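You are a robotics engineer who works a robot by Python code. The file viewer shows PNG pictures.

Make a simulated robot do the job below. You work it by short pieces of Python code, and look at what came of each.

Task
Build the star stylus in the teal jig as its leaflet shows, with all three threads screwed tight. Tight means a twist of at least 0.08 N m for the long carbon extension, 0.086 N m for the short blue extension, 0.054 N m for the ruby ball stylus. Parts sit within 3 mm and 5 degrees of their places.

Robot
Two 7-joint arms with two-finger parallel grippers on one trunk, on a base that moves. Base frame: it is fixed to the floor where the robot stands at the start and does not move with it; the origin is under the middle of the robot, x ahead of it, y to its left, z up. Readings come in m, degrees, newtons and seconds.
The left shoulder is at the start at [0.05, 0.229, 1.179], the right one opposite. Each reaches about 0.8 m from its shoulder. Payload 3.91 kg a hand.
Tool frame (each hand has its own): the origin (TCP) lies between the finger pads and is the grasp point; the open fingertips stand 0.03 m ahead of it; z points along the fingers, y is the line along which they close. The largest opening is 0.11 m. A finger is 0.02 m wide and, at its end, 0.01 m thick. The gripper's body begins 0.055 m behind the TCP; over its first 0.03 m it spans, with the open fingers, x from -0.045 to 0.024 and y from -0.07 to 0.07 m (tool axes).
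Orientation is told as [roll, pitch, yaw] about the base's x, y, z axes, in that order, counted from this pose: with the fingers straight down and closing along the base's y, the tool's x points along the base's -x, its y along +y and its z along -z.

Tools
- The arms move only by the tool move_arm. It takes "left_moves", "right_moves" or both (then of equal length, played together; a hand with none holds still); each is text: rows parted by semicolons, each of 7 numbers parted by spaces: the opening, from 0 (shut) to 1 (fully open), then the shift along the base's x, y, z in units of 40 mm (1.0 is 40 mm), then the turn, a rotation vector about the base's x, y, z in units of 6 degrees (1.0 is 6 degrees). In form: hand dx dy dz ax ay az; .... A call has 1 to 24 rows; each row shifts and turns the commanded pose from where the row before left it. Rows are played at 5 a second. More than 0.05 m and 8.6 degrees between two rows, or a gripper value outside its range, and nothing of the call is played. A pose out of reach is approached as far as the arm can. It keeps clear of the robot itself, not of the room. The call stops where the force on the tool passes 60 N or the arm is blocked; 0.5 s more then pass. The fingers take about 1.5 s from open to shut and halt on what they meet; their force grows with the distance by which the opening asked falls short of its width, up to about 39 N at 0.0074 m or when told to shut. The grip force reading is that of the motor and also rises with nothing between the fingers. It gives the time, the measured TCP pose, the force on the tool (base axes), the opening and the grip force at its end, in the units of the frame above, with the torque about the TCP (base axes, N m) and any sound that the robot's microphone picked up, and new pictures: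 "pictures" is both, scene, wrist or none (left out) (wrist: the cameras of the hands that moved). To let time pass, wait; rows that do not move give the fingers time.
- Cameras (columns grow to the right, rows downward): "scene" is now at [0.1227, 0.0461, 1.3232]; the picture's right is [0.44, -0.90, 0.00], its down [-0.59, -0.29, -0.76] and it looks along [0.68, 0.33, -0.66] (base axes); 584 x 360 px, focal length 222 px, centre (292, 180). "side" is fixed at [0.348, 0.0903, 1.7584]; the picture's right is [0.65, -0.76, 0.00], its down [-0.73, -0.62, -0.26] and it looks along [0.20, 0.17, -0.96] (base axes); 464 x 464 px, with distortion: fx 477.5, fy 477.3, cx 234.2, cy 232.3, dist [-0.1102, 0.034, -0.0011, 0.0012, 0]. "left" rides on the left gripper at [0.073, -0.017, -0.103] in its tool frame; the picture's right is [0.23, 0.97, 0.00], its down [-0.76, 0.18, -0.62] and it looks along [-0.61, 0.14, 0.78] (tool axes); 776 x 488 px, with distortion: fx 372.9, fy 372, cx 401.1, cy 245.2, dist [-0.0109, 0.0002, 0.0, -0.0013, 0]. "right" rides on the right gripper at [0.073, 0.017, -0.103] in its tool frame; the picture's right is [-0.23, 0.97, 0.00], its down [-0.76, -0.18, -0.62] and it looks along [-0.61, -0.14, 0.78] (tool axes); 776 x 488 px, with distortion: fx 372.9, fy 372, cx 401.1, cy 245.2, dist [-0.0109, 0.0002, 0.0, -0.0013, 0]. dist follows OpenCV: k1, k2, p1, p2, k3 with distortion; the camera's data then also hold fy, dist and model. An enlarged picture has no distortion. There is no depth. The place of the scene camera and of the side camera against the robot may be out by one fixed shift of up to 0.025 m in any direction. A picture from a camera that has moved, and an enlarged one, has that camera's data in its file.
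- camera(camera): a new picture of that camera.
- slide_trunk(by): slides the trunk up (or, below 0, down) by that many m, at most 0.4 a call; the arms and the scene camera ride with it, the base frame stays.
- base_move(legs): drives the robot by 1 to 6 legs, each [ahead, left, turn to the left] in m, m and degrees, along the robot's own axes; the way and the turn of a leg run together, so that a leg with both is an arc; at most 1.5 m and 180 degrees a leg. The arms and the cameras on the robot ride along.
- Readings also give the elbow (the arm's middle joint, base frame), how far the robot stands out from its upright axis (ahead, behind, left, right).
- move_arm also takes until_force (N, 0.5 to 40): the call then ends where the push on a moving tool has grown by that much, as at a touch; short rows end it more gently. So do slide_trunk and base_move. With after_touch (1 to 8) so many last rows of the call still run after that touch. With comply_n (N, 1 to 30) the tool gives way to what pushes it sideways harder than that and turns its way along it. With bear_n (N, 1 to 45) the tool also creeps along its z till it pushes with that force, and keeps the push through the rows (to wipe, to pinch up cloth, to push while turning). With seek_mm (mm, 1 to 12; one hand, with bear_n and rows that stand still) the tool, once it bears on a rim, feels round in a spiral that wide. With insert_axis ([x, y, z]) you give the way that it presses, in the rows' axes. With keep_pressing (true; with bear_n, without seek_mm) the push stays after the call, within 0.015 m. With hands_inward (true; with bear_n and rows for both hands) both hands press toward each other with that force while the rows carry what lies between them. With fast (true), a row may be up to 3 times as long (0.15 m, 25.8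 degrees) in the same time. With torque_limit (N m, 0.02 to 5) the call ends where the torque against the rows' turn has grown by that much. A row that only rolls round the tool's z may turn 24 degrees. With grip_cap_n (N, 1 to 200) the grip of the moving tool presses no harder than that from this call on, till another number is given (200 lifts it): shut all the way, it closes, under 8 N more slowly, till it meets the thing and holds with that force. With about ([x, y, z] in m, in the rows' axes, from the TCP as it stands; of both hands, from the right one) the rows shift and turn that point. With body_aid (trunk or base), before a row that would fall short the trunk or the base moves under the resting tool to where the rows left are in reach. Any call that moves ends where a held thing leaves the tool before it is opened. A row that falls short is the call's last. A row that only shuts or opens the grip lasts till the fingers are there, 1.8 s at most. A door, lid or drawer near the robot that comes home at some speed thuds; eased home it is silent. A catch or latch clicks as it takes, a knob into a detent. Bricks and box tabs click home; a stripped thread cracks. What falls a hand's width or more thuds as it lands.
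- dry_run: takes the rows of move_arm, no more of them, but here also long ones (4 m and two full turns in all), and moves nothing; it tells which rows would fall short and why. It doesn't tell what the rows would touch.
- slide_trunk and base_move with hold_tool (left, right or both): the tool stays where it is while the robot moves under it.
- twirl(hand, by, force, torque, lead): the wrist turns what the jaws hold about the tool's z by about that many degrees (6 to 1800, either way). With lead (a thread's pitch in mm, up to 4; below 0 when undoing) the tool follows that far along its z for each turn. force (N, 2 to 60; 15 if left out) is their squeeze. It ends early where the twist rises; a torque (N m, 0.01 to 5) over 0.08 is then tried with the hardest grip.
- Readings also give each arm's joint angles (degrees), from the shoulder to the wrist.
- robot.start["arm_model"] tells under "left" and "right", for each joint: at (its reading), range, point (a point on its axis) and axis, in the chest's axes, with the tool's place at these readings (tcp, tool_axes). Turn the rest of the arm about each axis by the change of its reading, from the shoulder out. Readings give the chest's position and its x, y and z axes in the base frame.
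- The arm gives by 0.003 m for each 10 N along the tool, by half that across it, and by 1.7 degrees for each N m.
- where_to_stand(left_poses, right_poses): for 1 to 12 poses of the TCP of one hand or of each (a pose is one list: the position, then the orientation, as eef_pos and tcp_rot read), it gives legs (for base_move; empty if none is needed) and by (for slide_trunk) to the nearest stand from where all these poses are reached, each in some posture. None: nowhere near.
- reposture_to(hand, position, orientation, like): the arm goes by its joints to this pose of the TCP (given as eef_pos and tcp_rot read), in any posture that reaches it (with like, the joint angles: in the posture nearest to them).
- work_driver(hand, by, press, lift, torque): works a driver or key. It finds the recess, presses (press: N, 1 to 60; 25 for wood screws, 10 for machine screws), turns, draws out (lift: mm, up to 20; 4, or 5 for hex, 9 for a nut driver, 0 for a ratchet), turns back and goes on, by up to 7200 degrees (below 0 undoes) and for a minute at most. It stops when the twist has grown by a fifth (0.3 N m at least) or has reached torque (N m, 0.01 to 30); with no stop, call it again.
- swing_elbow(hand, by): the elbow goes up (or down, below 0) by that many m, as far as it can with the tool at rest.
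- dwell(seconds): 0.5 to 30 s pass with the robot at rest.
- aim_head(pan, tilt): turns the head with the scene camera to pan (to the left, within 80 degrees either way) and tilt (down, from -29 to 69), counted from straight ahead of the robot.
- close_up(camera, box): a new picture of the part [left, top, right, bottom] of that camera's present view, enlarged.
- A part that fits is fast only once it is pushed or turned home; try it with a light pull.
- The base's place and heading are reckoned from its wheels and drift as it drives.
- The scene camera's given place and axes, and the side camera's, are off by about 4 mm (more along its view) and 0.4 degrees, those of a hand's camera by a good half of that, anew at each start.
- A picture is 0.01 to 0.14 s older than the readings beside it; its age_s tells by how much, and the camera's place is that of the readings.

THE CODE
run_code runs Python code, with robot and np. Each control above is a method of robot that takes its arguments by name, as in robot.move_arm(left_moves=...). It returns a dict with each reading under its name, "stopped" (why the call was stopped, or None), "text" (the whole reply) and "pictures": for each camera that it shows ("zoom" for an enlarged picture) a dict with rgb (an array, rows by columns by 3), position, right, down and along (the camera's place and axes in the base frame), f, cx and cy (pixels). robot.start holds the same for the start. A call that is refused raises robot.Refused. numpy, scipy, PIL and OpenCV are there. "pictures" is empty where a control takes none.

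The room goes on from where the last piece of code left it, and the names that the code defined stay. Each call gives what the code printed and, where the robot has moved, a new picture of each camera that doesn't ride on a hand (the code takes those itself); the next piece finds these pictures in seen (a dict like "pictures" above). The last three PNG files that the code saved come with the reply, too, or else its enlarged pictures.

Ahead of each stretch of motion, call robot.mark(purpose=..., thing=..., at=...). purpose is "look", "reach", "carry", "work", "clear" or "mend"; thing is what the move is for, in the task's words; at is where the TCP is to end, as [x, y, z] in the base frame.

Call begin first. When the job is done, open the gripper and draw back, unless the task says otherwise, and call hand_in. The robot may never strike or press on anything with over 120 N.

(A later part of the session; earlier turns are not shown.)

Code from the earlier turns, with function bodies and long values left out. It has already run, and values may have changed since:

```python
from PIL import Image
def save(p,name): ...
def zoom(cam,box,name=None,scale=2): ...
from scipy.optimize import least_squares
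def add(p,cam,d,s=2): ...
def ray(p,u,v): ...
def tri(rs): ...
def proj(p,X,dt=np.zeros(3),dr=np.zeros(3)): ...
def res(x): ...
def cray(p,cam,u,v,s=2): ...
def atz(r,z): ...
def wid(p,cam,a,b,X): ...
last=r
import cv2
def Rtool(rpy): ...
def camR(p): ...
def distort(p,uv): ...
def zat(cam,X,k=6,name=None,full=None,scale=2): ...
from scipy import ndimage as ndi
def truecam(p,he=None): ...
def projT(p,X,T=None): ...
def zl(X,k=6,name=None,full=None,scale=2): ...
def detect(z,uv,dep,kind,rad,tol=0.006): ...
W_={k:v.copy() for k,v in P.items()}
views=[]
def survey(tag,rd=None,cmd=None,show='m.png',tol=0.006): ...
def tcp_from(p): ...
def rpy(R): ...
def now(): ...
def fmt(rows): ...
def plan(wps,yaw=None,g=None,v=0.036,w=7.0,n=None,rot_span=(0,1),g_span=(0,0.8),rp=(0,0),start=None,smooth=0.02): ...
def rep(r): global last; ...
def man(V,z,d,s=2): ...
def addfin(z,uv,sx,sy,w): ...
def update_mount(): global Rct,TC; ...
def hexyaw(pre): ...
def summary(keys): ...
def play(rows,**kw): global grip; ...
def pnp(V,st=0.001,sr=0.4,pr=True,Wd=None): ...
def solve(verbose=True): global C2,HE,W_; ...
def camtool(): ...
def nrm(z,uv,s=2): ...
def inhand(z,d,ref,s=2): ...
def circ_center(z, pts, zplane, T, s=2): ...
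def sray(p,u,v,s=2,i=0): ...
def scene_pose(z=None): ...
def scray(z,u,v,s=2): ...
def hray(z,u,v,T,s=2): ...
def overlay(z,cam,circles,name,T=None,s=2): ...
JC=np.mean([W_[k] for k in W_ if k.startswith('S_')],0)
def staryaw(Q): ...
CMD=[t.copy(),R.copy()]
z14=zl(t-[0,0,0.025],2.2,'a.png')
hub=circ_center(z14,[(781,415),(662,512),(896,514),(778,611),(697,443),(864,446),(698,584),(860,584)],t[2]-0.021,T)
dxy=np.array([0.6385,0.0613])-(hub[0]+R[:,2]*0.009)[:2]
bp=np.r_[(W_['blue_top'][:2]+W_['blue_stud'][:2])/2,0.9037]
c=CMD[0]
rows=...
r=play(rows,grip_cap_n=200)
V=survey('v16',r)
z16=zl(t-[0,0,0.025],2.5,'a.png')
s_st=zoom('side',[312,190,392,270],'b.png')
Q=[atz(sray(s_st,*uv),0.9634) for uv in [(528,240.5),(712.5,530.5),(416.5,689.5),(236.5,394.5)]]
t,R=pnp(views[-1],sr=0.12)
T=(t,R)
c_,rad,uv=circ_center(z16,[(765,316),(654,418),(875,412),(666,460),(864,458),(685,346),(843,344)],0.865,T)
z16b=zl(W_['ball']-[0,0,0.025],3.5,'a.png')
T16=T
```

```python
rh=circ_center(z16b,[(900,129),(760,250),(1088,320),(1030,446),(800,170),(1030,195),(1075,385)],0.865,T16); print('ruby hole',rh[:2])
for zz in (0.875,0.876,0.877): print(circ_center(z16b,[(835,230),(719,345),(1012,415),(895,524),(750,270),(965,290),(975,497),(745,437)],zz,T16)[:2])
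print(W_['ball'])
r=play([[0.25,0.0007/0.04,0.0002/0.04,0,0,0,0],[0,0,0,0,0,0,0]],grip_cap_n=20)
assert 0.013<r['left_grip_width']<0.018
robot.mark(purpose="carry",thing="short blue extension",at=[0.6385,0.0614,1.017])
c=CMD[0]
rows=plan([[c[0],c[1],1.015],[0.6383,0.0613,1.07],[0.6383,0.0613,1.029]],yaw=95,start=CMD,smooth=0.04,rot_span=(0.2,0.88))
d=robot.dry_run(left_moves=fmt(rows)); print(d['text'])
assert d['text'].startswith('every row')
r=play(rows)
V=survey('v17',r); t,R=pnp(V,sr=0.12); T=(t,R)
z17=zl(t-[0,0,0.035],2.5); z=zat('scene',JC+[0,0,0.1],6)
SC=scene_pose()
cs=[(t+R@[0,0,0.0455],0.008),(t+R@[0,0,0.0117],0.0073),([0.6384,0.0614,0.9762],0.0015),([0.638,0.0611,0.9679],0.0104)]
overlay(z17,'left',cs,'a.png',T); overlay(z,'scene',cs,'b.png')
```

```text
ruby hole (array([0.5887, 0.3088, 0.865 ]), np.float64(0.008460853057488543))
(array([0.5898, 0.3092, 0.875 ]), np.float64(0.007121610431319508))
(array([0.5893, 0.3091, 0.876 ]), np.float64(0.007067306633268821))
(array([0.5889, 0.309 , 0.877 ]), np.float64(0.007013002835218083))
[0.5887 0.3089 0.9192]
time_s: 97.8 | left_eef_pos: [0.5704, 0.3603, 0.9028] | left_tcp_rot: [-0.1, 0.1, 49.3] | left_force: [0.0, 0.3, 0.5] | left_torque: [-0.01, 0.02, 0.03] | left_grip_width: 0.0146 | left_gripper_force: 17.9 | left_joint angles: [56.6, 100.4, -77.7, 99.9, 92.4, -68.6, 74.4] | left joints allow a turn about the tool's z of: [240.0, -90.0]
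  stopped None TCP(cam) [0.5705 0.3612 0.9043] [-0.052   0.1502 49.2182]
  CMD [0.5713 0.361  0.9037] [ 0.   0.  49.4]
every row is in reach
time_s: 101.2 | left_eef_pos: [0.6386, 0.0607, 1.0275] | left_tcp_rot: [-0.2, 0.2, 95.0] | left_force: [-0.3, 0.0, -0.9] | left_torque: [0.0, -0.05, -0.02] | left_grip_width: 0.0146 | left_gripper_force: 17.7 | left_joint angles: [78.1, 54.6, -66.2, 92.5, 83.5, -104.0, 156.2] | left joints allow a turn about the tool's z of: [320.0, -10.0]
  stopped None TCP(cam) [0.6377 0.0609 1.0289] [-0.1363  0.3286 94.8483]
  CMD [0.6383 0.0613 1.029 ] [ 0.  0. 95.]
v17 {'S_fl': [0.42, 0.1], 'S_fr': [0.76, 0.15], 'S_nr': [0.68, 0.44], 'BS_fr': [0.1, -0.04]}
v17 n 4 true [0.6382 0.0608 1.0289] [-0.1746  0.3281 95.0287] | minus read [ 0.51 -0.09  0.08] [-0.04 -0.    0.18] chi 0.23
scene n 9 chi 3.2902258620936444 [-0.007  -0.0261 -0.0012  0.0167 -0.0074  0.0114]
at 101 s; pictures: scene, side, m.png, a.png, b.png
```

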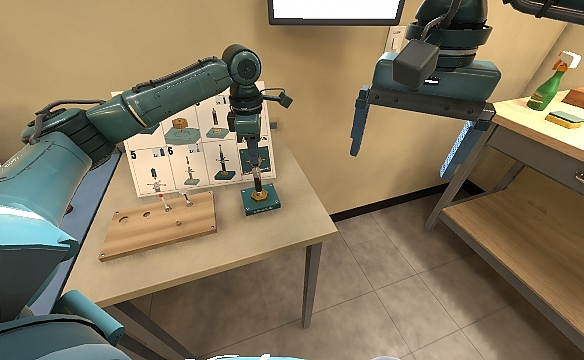

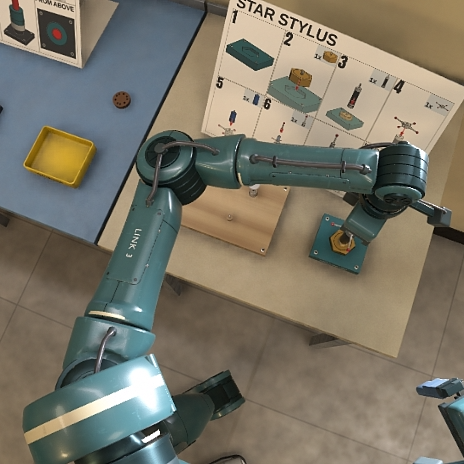

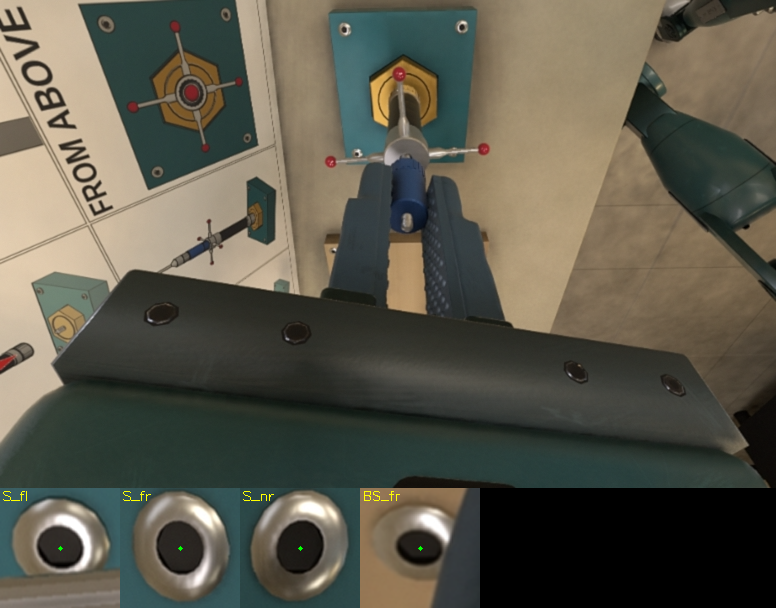

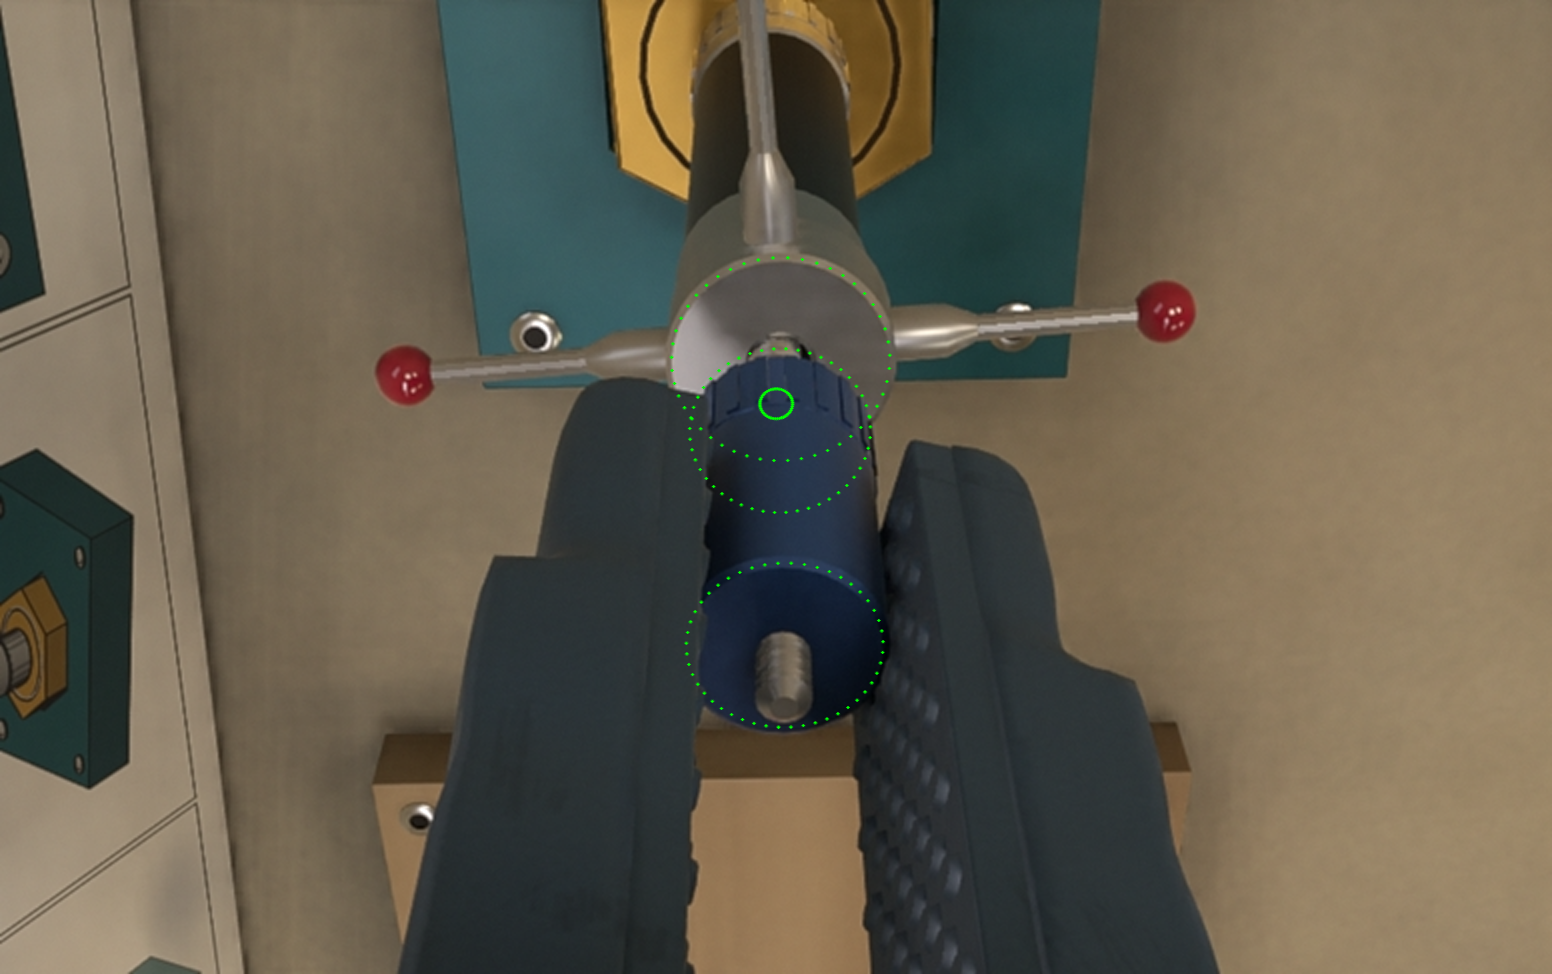

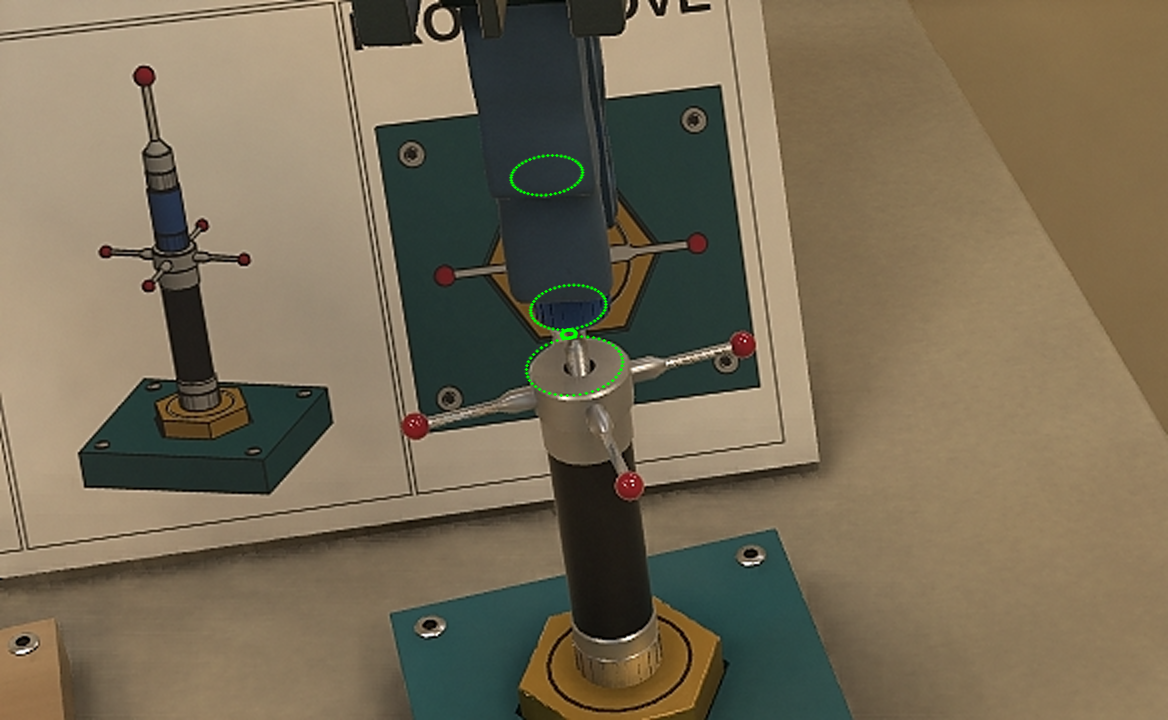

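```python
rows=[[0,0.01,0.002,-0.08,0,0,0],[0,0,0,-0.07,0,0,0],[0,0,0,-0.045,0,0,0]]+[[0,0,0,-0.025,0,0,0]]*8
r=play(rows,until_force=3.5)
V=survey('v18',r,show=None); t,R=pnp(V,sr=0.12); print('bottom',t+R@[0,0,0.045])
z18=zl(t-[0,0,0.035],2.5,'a.png',scale=1); z=zat('scene',JC+[0,0,0.1],6,'b.png')
```

```text
time_s: 103.8 | left_eef_pos: [0.637, 0.0614, 1.0172] | left_tcp_rot: [-0.2, 0.2, 95.0] | left_force: [-0.1, 0.7, 1.1] | left_torque: [0.01, -0.02, 0.01] | left_grip_width: 0.0146 | left_gripper_force: 18.2 | left_joint angles: [76.7, 54.8, -66.5, 92.8, 82.7, -102.6, 156.0] | left joints allow a turn about the tool's z of: [320.0, -10.0] | stopped in row 10 (left hand): the force on the tool changed by as much as was asked; the commanded pose now lies on the row's line, as far along as the tool got
  stopped stopped in row 10 (left hand): the force on the tool changed by as much as was asked; the commanded pose now lies on the row's line, as far along as the tool got TCP(cam) [0.6382 0.061  1.0167] [-0.0889  0.2027 94.9293]
  CMD [0.6387 0.0614 1.0132] [ 0.  0. 95.]
v18 {'S_fl': [0.24, -0.23], 'S_fr': [0.45, -0.21], 'S_nr': [0.31, -0.05]}
v18 n 3 true [0.6384 0.0612 1.017 ] [-0.1097  0.2024 95.0052] | minus read [0.23 0.15 0.32] [-0.02 -0.    0.08] chi 0.25
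bottom [0.6385 0.061  0.972 ]
at 104 s; pictures: scene, side, a.png, b.png
```

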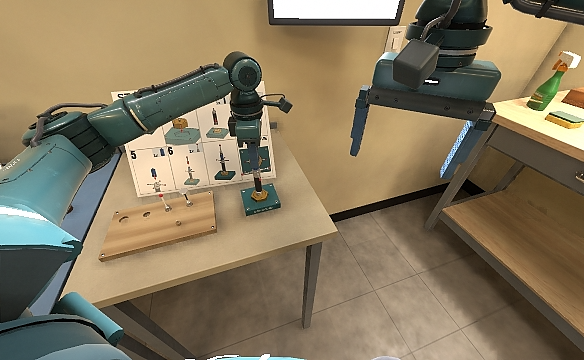

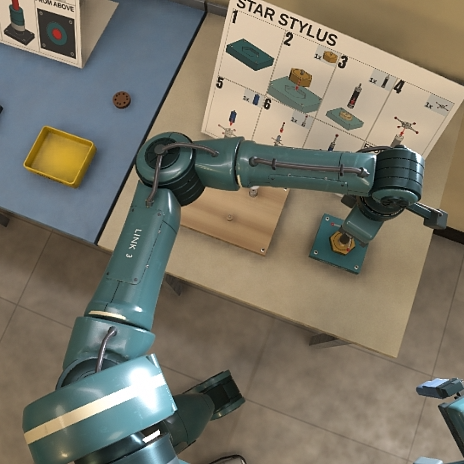

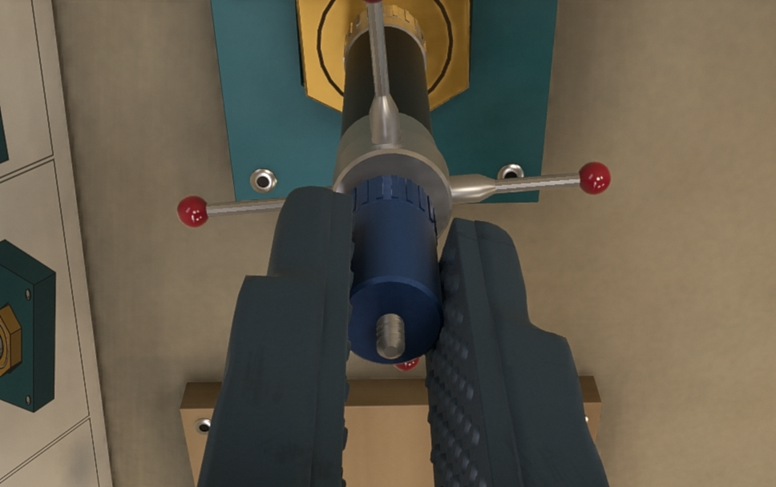

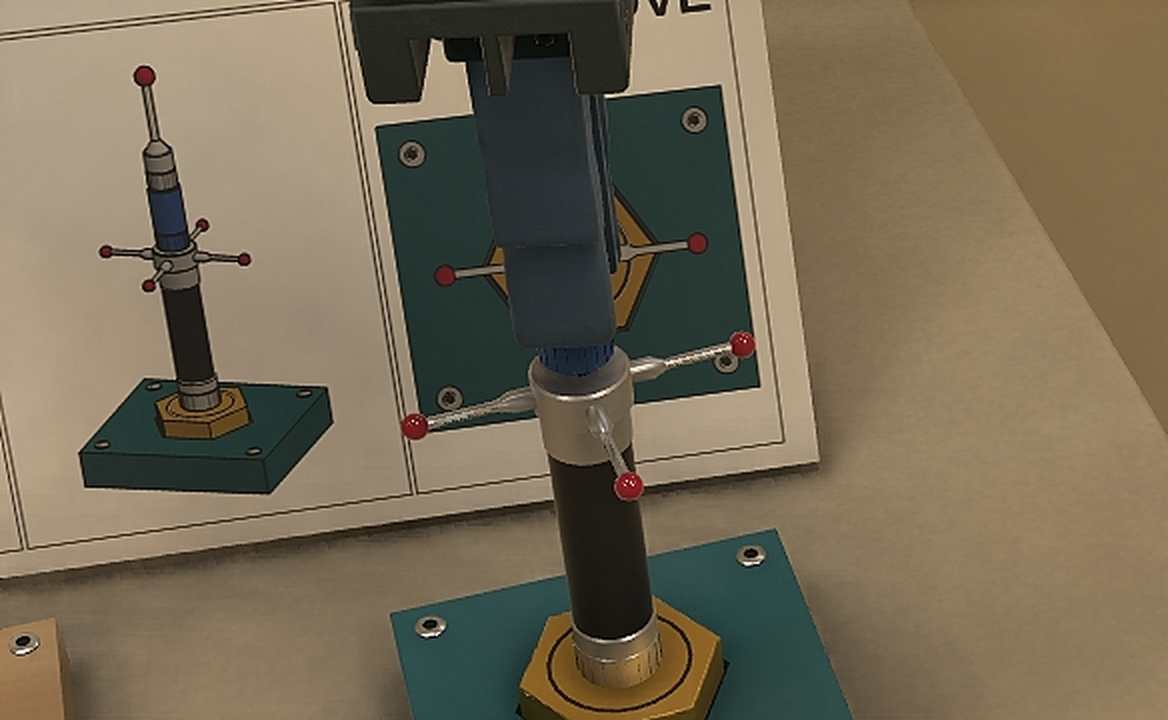

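```python
SA=23.3
def star_meas(T):
    global SA
    full=views[-1]['full']; oc,Rc=camtool(); Tc=(T[0]+T[1]@oc,T[1]@Rc); Q=[];A=[]
    for k in range(4):
        a=np.radians(SA+90*k); X=np.array([0.6382+0.037*np.cos(a),0.0613+0.037*np.sin(a),0.9634])
        uv,dep=projT(full,X,Tc)
        if not(4<uv[0]<772 and 4<uv[1]<260): continue
        z=zl(X,4,full=full); uv,dep=projT(z,X,Tc); b=detect(z,uv,dep,'red',0.0028,0.012)
        if b is None: continue
        Q.append(atz(hray(z,*b[1],T,s=1),0.9634)); A.append(k)
    if len(Q)<2: print('star: seen',len(Q),[np.degrees(np.arctan2(q[1]-0.0613,q[0]-0.6382))%90 for q in Q]); return
    Q=np.array(Q); q=Q[:,0]+1j*Q[:,1]; m=1j**np.array(A); co=np.sum((q-q.mean())*np.conj(m-m.mean()))/np.sum(abs(m-m.mean())**2)
    SA=np.degrees(np.angle(co)); c=q.mean()-co*m.mean(); print('star n',len(Q),'angle to jig %.2f'%(SA-19.39),'centre %.4f %.4f r %.4f'%(c.real,c.imag,abs(co)))
def turn_rows(deg,g,lead=0.0,step=23.0,dxy=(0,0)):
    N=1
    while True:
        t=np.arange(N)+.5; sp=np.minimum(1,np.minimum(t,N-t)); sp=sp/sp.sum()
        if abs(deg)*sp.max()<=step: break
        N+=1
    return [[g,dxy[0]*s/0.04,dxy[1]*s/0.04,-lead*1e-3*deg/360*s/0.04,0,0,-deg*s/6] for s in sp]
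def look(tag,pics=True,h=0.1):
    global t,R,T,zh,zs
    V=survey(tag,last,show=None); t,R=pnp(V,sr=0.12); T=(t,R); star_meas(T)
    if pics: zh=zl(t-[0,0,0.035],2.5,'a.png',scale=1); zs=zat('scene',JC+[0,0,h],6,'b.png')
star_meas((t,R))
CMD[0]=np.array([0.6387,0.0614,1.017])
robot.mark(purpose="work",thing="short blue extension",at=[0.6385,0.0614,1.0135])
r=play(turn_rows(300,0),bear_n=3,torque_limit=0.12)
look('v19')
```

```text
star n 3 angle to jig 3.95 centre 0.6379 0.0612 r 0.0371
time_s: 107.3 | left_eef_pos: [0.6384, 0.0621, 1.0164] | left_tcp_rot: [-0.1, 0.2, 154.4] | left_force: [0.3, 0.2, 2.4] | left_torque: [0.01, 0.0, -0.01] | left_grip_width: 0.0146 | left_gripper_force: 17.5 | left_joint angles: [76.8, 54.7, -66.8, 92.7, 82.7, -102.6, -144.5] | left joints allow a turn about the tool's z of: [20.0, -320.0]
  stopped None TCP(cam) [0.6386 0.0613 1.0155] [ -0.0902   0.2072 154.4464]
  CMD [0.6387 0.0614 1.017 ] [  0.   0. 155.]
v19 {'S_fl': [-0.12, -0.45], 'S_fr': [-0.17, -0.04], 'BS_fr': [-0.24, -0.79], 'BS_nr': [-0.57, -0.65]}
v19 n 4 true [0.6385 0.061  1.0162] [ -0.0859   0.2018 154.6154] | minus read [-0.11 -0.24  0.63] [ 0.   -0.01  0.17] chi 0.28
star n 2 angle to jig 3.29 centre 0.6377 0.0609 r 0.0370
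at 107 s; pictures: scene, side, a.png, b.png
```

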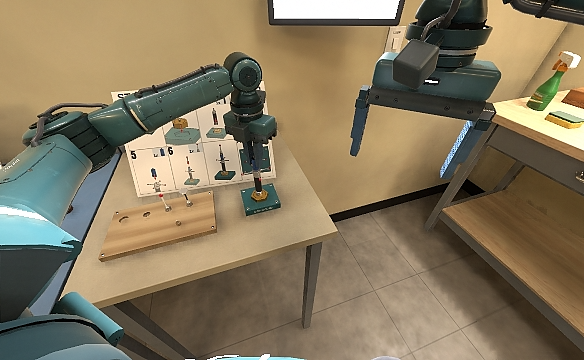

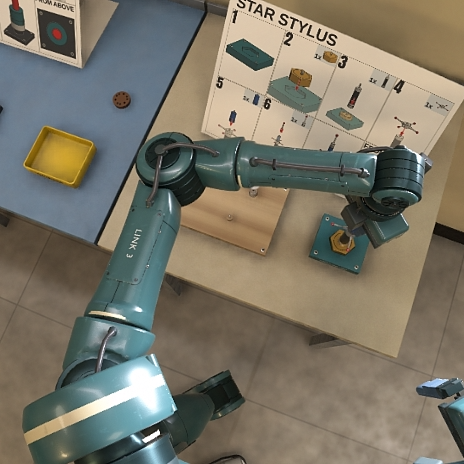

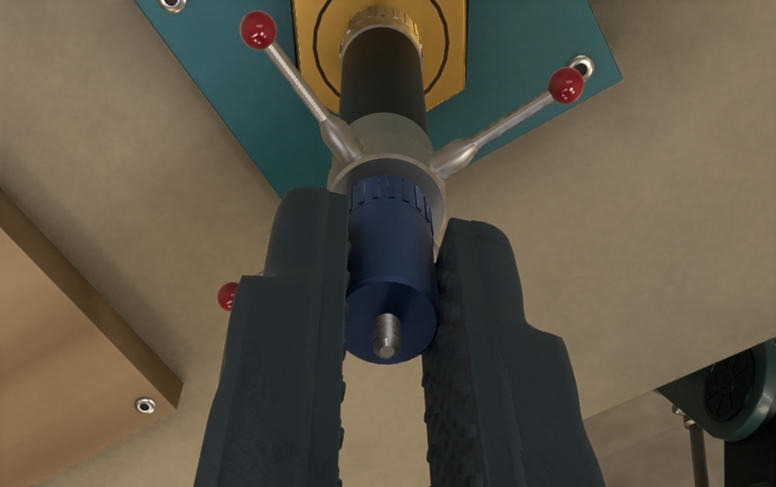

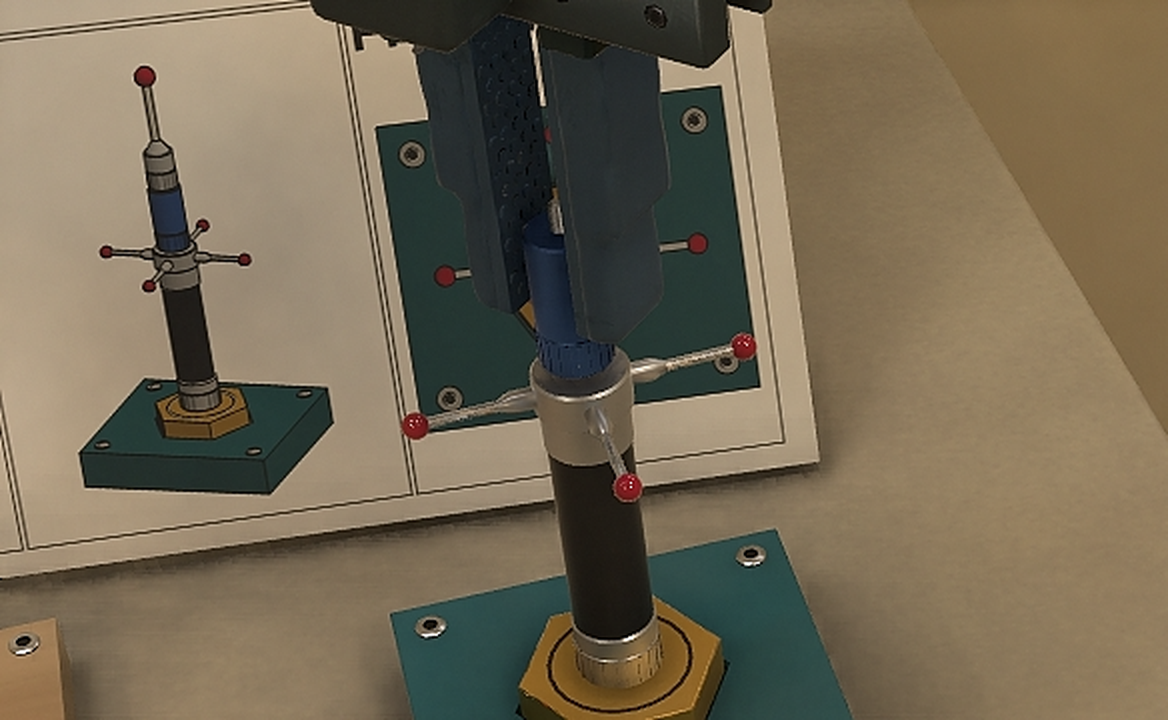

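```python
def rewind(deg,g,cap=None):
    rows=[[g,0,0,0,0,0,0]]+turn_rows(-deg,g)+[[0,0,0,0,0,0,0]]
    return play(rows,**({} if cap is None else dict(grip_cap_n=cap)))
for i in range(2):
    r=rewind(300,0.22,cap=12)
    if r['stopped']: break
    r=play(turn_rows(300,0,lead=0.8),bear_n=2,torque_limit=0.1)
    look('b%d'%i,pics=(i==1))
    if r['stopped']: break
```

```text
time_s: 112.2 | left_eef_pos: [0.6377, 0.0618, 1.0158] | left_tcp_rot: [0.1, 0.0, 94.9] | left_force: [0.0, -0.3, 0.0] | left_torque: [0.0, 0.0, 0.01] | left_grip_width: 0.0152 | left_gripper_force: 9.5 | left_joint angles: [70.9, 52.8, -58.2, 92.5, 78.8, -106.6, 155.3] | left joints allow a turn about the tool's z of: [320.0, -20.0]
  stopped None TCP(cam) [0.6376 0.0617 1.0143] [ 0.0072 -0.1224 95.0012]
  CMD [0.6387 0.0614 1.017 ] [ 0.  0. 95.]
time_s: 115.8 | left_eef_pos: [0.6385, 0.0616, 1.0152] | left_tcp_rot: [0.0, 0.0, 154.4] | left_force: [0.0, 1.2, 2.9] | left_torque: [0.0, 0.02, 0.05] | left_grip_width: 0.0152 | left_gripper_force: 8.8 | left_joint angles: [74.4, 54.1, -63.6, 92.6, 81.3, -104.0, -144.8] | left joints allow a turn about the tool's z of: [20.0, -320.0]
  stopped None TCP(cam) [0.6389 0.061  1.0148] [  0.0182   0.0216 154.4235]
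  CMD [0.6387 0.0614 1.0163] [  0.   0. 155.]
b0 {'S_fl': [-0.22, -0.7], 'S_fr': [0.01, -0.72], 'S_nr': [0.14, -0.69], 'BS_fr': [-0.54, -0.78], 'BS_nr': [-0.37, -0.42]}
b0 n 5 true [0.6383 0.0611 1.0145] [  0.0385   0.0045 154.4713] | minus read [-0.66  0.12 -0.26] [ 0.02 -0.02  0.05] chi 0.42
star n 2 angle to jig 1.98 centre 0.6375 0.0608 r 0.0370
time_s: 120.6 | left_eef_pos: [0.6391, 0.0609, 1.0149] | left_tcp_rot: [0.1, 0.0, 94.8] | left_force: [0.0, 0.4, -0.8] | left_torque: [-0.01, 0.0, -0.03] | left_grip_width: 0.0151 | left_gripper_force: 10.4 | left_joint angles: [70.3, 52.6, -57.6, 92.3, 78.5, -106.7, 155.0] | left joints allow a turn about the tool's z of: [320.0, -20.0]
  stopped None TCP(cam) [0.6383 0.0606 1.0133] [ 0.2093  0.1282 94.7513]
  CMD [0.6387 0.0614 1.0163] [ 0.  0. 95.]
time_s: 124.2 | left_eef_pos: [0.6389, 0.0611, 1.0139] | left_tcp_rot: [-0.1, 0.1, 154.9] | left_force: [0.0, 0.7, 1.3] | left_torque: [-0.02, 0.01, -0.01] | left_grip_width: 0.0151 | left_gripper_force: 10.6 | left_joint angles: [74.1, 54.1, -63.4, 92.6, 81.0, -103.8, -144.3] | left joints allow a turn about the tool's z of: [20.0, -320.0]
  stopped None TCP(cam) [0.6397 0.0611 1.0115] [  0.0477   0.0614 154.9739]
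  CMD [0.6387 0.0614 1.0157] [  0.   0. 155.]
b1 {'S_fl': [0.14, -1.57], 'S_fr': [0.03, -1.2], 'S_nr': [-0.21, -1.36], 'BS_fr': [0.15, -1.94], 'BS_nr': [-0.21, -1.73]}
b1 n 5 true [0.6388 0.0612 1.013 ] [  0.0279   0.0473 155.1087] | minus read [-0.93  0.12  1.4 ] [-0.02 -0.01  0.13] chi 0.39
star n 2 angle to jig 0.73 centre 0.6379 0.0610 r 0.0370
at 124 s; pictures: scene, side, a.png, b.png
```

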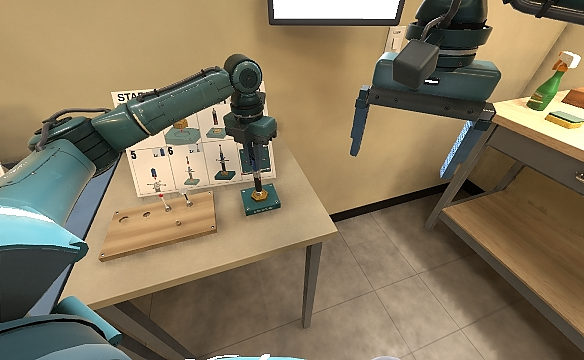

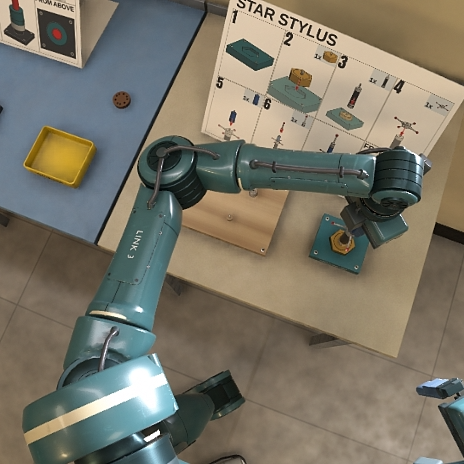

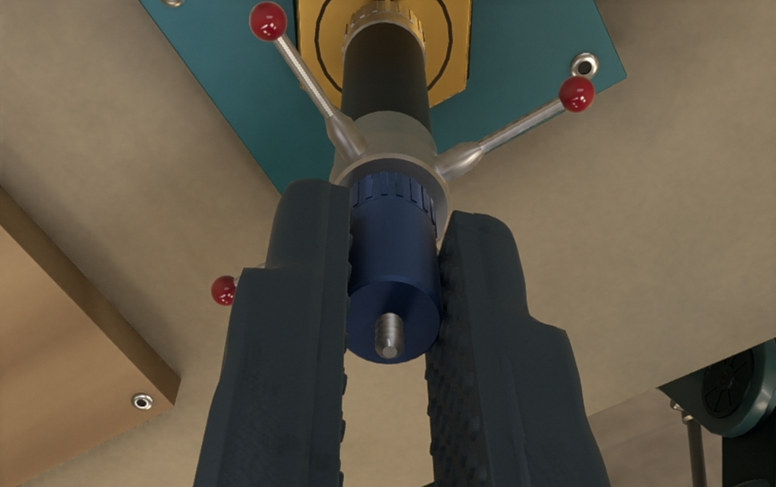

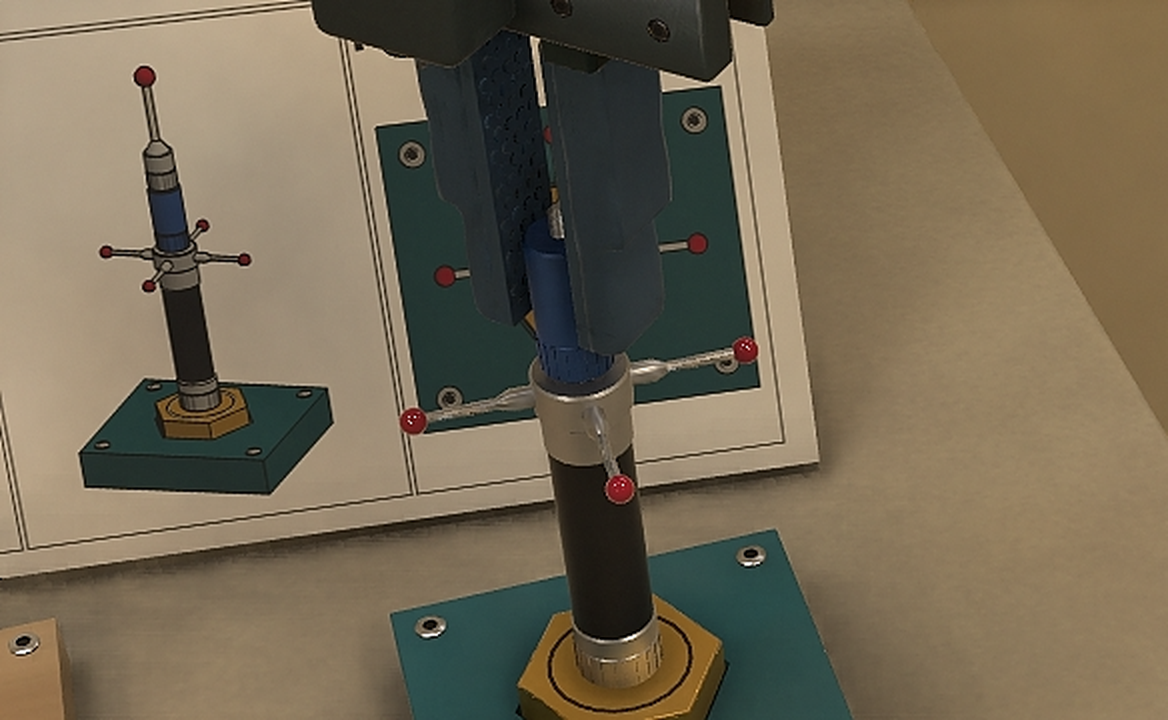

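```python
from scipy.spatial import ConvexHull
HX=np.array([0.6384,0.0614,0.])
def hex_meas(T,name=None):
    global HX
    oc,Rc=camtool(); Tc=(T[0]+T[1]@oc,T[1]@Rc); z=zl(JC+[0,0,0.005],4,full=views[-1]['full']); im=cv2.GaussianBlur(z['rgb'].astype(np.float32),(0,0),0.8)
    Y=im[...,0]-im[...,2]; x=HX.copy()
    def hull(x):
        a=np.radians(19.39+30+x[2]+60*np.arange(6)); c=np.c_[x[0]+0.0248*np.cos(a),x[1]+0.0248*np.sin(a)]
        return projT(z,np.r_[np.c_[c,np.full(6,0.8785)],np.c_[c,np.full(6,0.8680)]],Tc)[0]
    uv=hull(x); hv=ConvexHull(uv).vertices; E=[]
    for a,b in zip(hv,np.roll(hv,-1)):
        if a>5 or b>5: continue
        d=uv[b]-uv[a]; n=np.array([d[1],-d[0]])/np.linalg.norm(d)
        if n@(uv[a]-uv.mean(0))<0: n=-n
        for s in np.linspace(0.08,0.92,40):
            k=np.arange(-12,12.1,0.25); p=uv[a]+s*d+k[:,None]*n; y=ndi.map_coordinates(Y,[p[:,1]-.5,p[:,0]-.5],order=1)
            if y[:12].min()>35 and y[-12:].max()<-6:
                j=np.argmin(np.gradient(y)); E.append((a,b,p[j]))
    def f(v):
        uv=hull(v); return np.r_[[np.cross(np.r_[uv[b]-uv[a],0],np.r_[p-uv[a],0])[2]/np.linalg.norm(uv[b]-uv[a]) for a,b,p in E],(v[:2]-JC[:2])/0.001]
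    s=least_squares(f,x,loss='soft_l1',f_scale=0.5,x_scale=[1e-3,1e-3,1]); HX=s.x; print('hex n',len(E),len({e[:2] for e in E}),HX,'res',np.median(abs(s.fun)))
    if name:
        o=cv2.resize(z['rgb'],None,fx=2,fy=2)
        for u,v in hull(s.x)*2: cv2.circle(o,(int(u),int(v)),3,(0,255,0),-1)
        for a,b,p in E: cv2.circle(o,(int(2*p[0]),int(2*p[1])),1,(255,0,255),-1)
        Image.fromarray(o).save(name)
hex_meas(T,'a.png')
```

```text
hex n 75 3 [ 0.639   0.0612 -1.4838] res 0.1765718499804428
at 124 s; pictures: a.png
```

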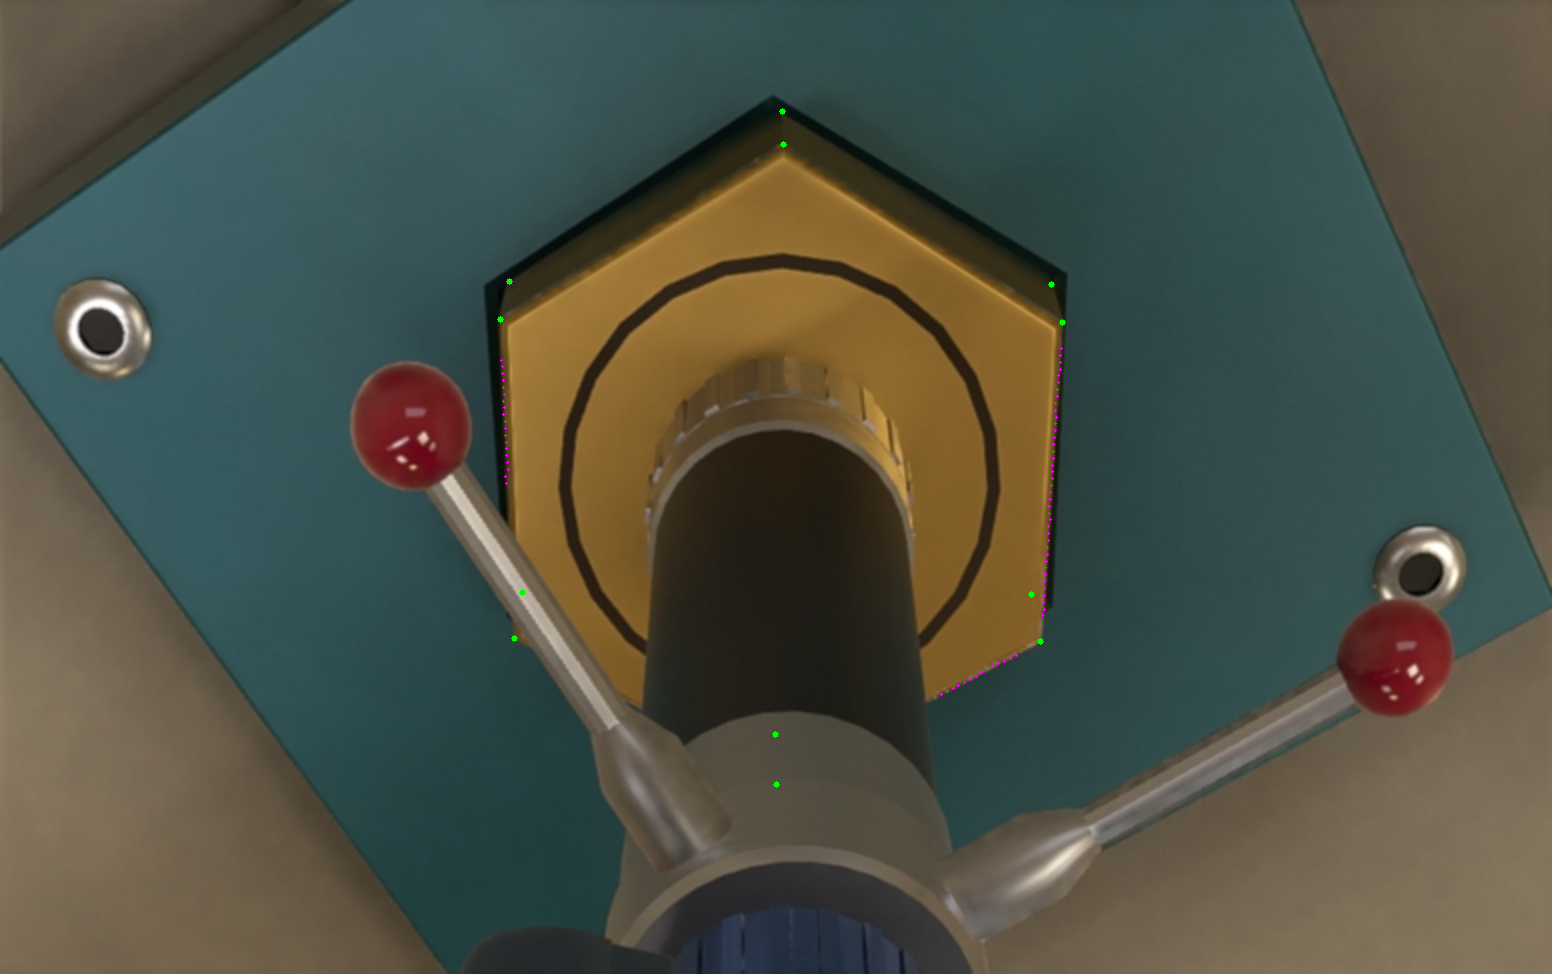

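```python
r=rewind(300,0.22,cap=9)
r=play(turn_rows(300,0,lead=0.6),torque_limit=0.08)
look('b2'); hex_meas(T)
zg=zat('scene',JC+[0,0,0.1],14,'c.png')
```

```text
time_s: 128.9 | left_eef_pos: [0.6375, 0.0624, 1.0115] | left_tcp_rot: [-0.2, -0.1, 94.9] | left_force: [-0.5, -1.1, -1.0] | left_torque: [0.0, -0.03, -0.02] | left_grip_width: 0.0152 | left_gripper_force: 9.8 | left_joint angles: [70.5, 52.9, -58.2, 92.6, 78.6, -106.2, 155.3] | left joints allow a turn about the tool's z of: [320.0, -20.0]
  stopped None TCP(cam) [0.6392 0.0627 1.0118] [-0.0151 -0.0159 94.9095]
  CMD [0.6387 0.0614 1.0157] [ 0.  0. 95.]
time_s: 132.3 | left_eef_pos: [0.6396, 0.0616, 1.0121] | left_tcp_rot: [-0.2, -0.3, 154.7] | left_force: [0.0, 0.2, -0.4] | left_torque: [-0.01, 0.0, 0.0] | left_grip_width: 0.0152 | left_gripper_force: 9.4 | left_joint angles: [77.7, 54.8, -68.9, 92.3, 83.2, -101.5, -144.2] | left joints allow a turn about the tool's z of: [20.0, -320.0]
  stopped None TCP(cam) [0.6392 0.0609 1.0108] [ -0.1139  -0.1165 154.653 ]
  CMD [0.6387 0.0614 1.0152] [  0.   0. 155.]
b2 {'S_fl': [0.19, -0.86], 'S_fr': [0.13, -0.51], 'S_nr': [-0.07, -0.62], 'BS_fr': [0.14, -1.18], 'BS_nr': [-0.14, -1.11]}
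b2 n 5 true [0.6389 0.061  1.0117] [ -0.1258  -0.1528 154.7886] | minus read [-0.34  0.08  0.88] [-0.01 -0.04  0.14] chi 0.24
star n 2 angle to jig 0.30 centre 0.6381 0.0608 r 0.0370
hex n 77 3 [ 0.6389  0.0612 -1.7507] res 0.19973354870906415
at 132 s; pictures: scene, side, a.png, b.png, c.png
```

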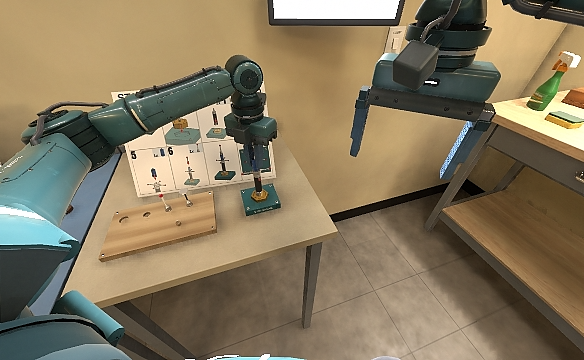

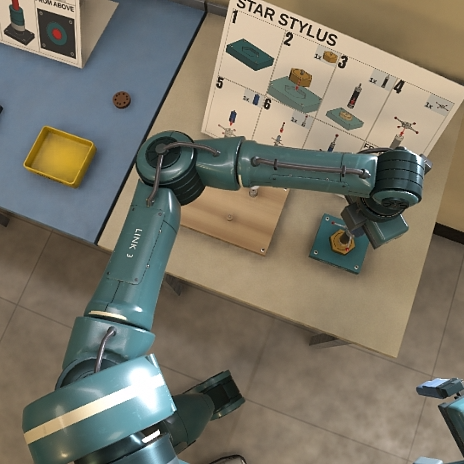

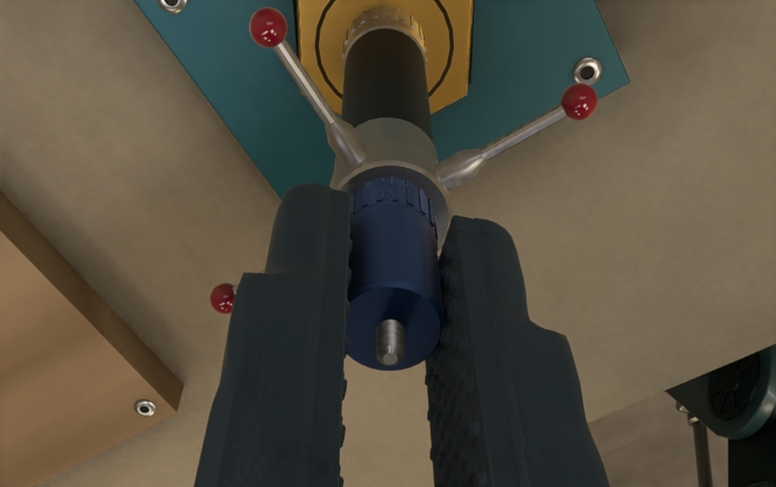

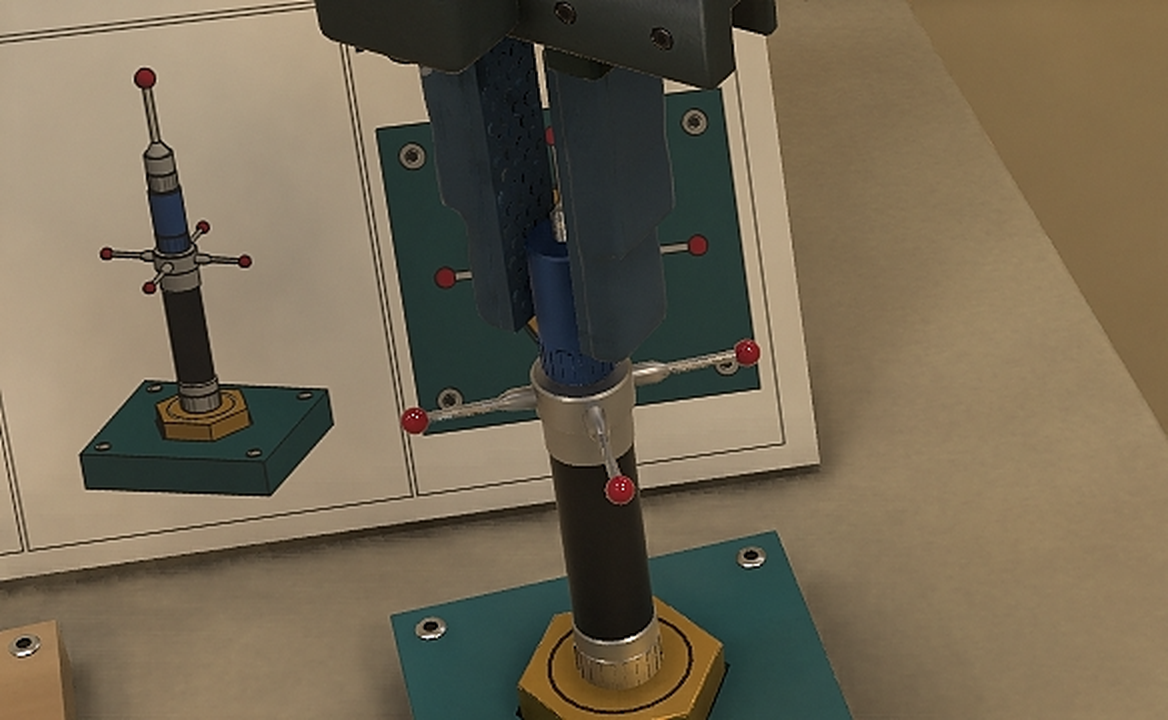

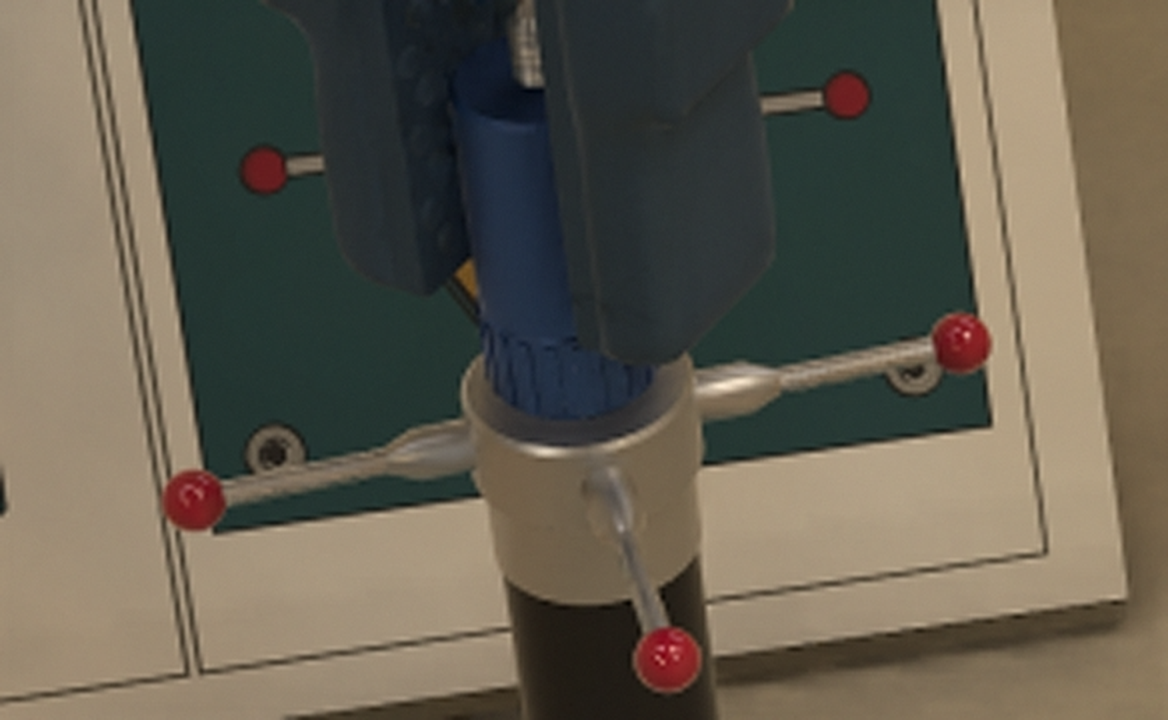

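```python
def rewind(deg,g,cap=None,up=0.001):
    rows=[[g,0,0,0,0,0,0]]+turn_rows(-deg,g,lead=up*1000*360/deg)+[[0,0,0,0,0,0,0]]
    return play(rows,**({} if cap is None else dict(grip_cap_n=cap)))
def steps(degs,lead): return [[0,0,0,-lead*1e-3*d/360/0.04,0,0,-d/6] for d in degs]
r=rewind(300,0.22,cap=9)
r=play(steps([12]+[23]*7+[19]+[12]*9,0.6),torque_limit=0.07)
look('b3'); hex_meas(T)
zg=zat('scene',JC+[0,0,0.1],14,'c.png')
```

```text
time_s: 137.1 | left_eef_pos: [0.638, 0.0612, 1.0133] | left_tcp_rot: [0.1, -0.2, 95.1] | left_force: [0.3, 0.6, -0.3] | left_torque: [0.04, 0.0, 0.04] | left_grip_width: 0.0152 | left_gripper_force: 10.1 | left_joint angles: [70.9, 52.8, -58.5, 92.4, 78.8, -106.4, 155.2] | left joints allow a turn about the tool's z of: [320.0, -20.0]
  stopped None TCP(cam) [0.6389 0.0615 1.0146] [ 0.0815 -0.1231 94.9939]
  CMD [0.6387 0.0614 1.0162] [ 0.  0. 95.]
time_s: 140.5 | left_eef_pos: [0.6378, 0.061, 1.0128] | left_tcp_rot: [0.0, -0.2, -151.0] | left_force: [0.5, 0.5, -1.2] | left_torque: [0.02, -0.01, -0.03] | left_grip_width: 0.0152 | left_gripper_force: 9.8 | left_joint angles: [76.3, 54.7, -66.6, 92.4, 82.6, -102.4, -90.1] | left joints allow a turn about the tool's z of: [80.0, -260.0] | stopped in row 15 (left hand): the torque grew by the amount asked; the commanded pose is now the measured one
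  stopped stopped in row 15 (left hand): the torque grew by the amount asked; the commanded pose is now the measured one TCP(cam) [0.6388 0.0609 1.0126] [   0.0249   -0.077  -150.9765]
  CMD [0.6387 0.0614 1.0157] [  0.   0. 155.]
b3 {'S_fl': [0.29, 0.38], 'S_fr': [0.03, 0.32], 'S_nl': [0.23, 0.13], 'S_nr': [0.02, 0.15], 'BS_nr': [0.46, 0.14]}
b3 n 5 true [0.6389 0.0612 1.0131] [   0.0203   -0.0582 -150.9385] | minus read [0.14 0.33 0.45] [-0.    0.02  0.04] chi 0.19
star n 2 angle to jig 4.07 centre 0.6385 0.0610 r 0.0370
hex n 98 4 [0.6389 0.0617 1.7498] res 0.2922604918724402
at 141 s; pictures: scene, side, a.png, b.png, c.png
```

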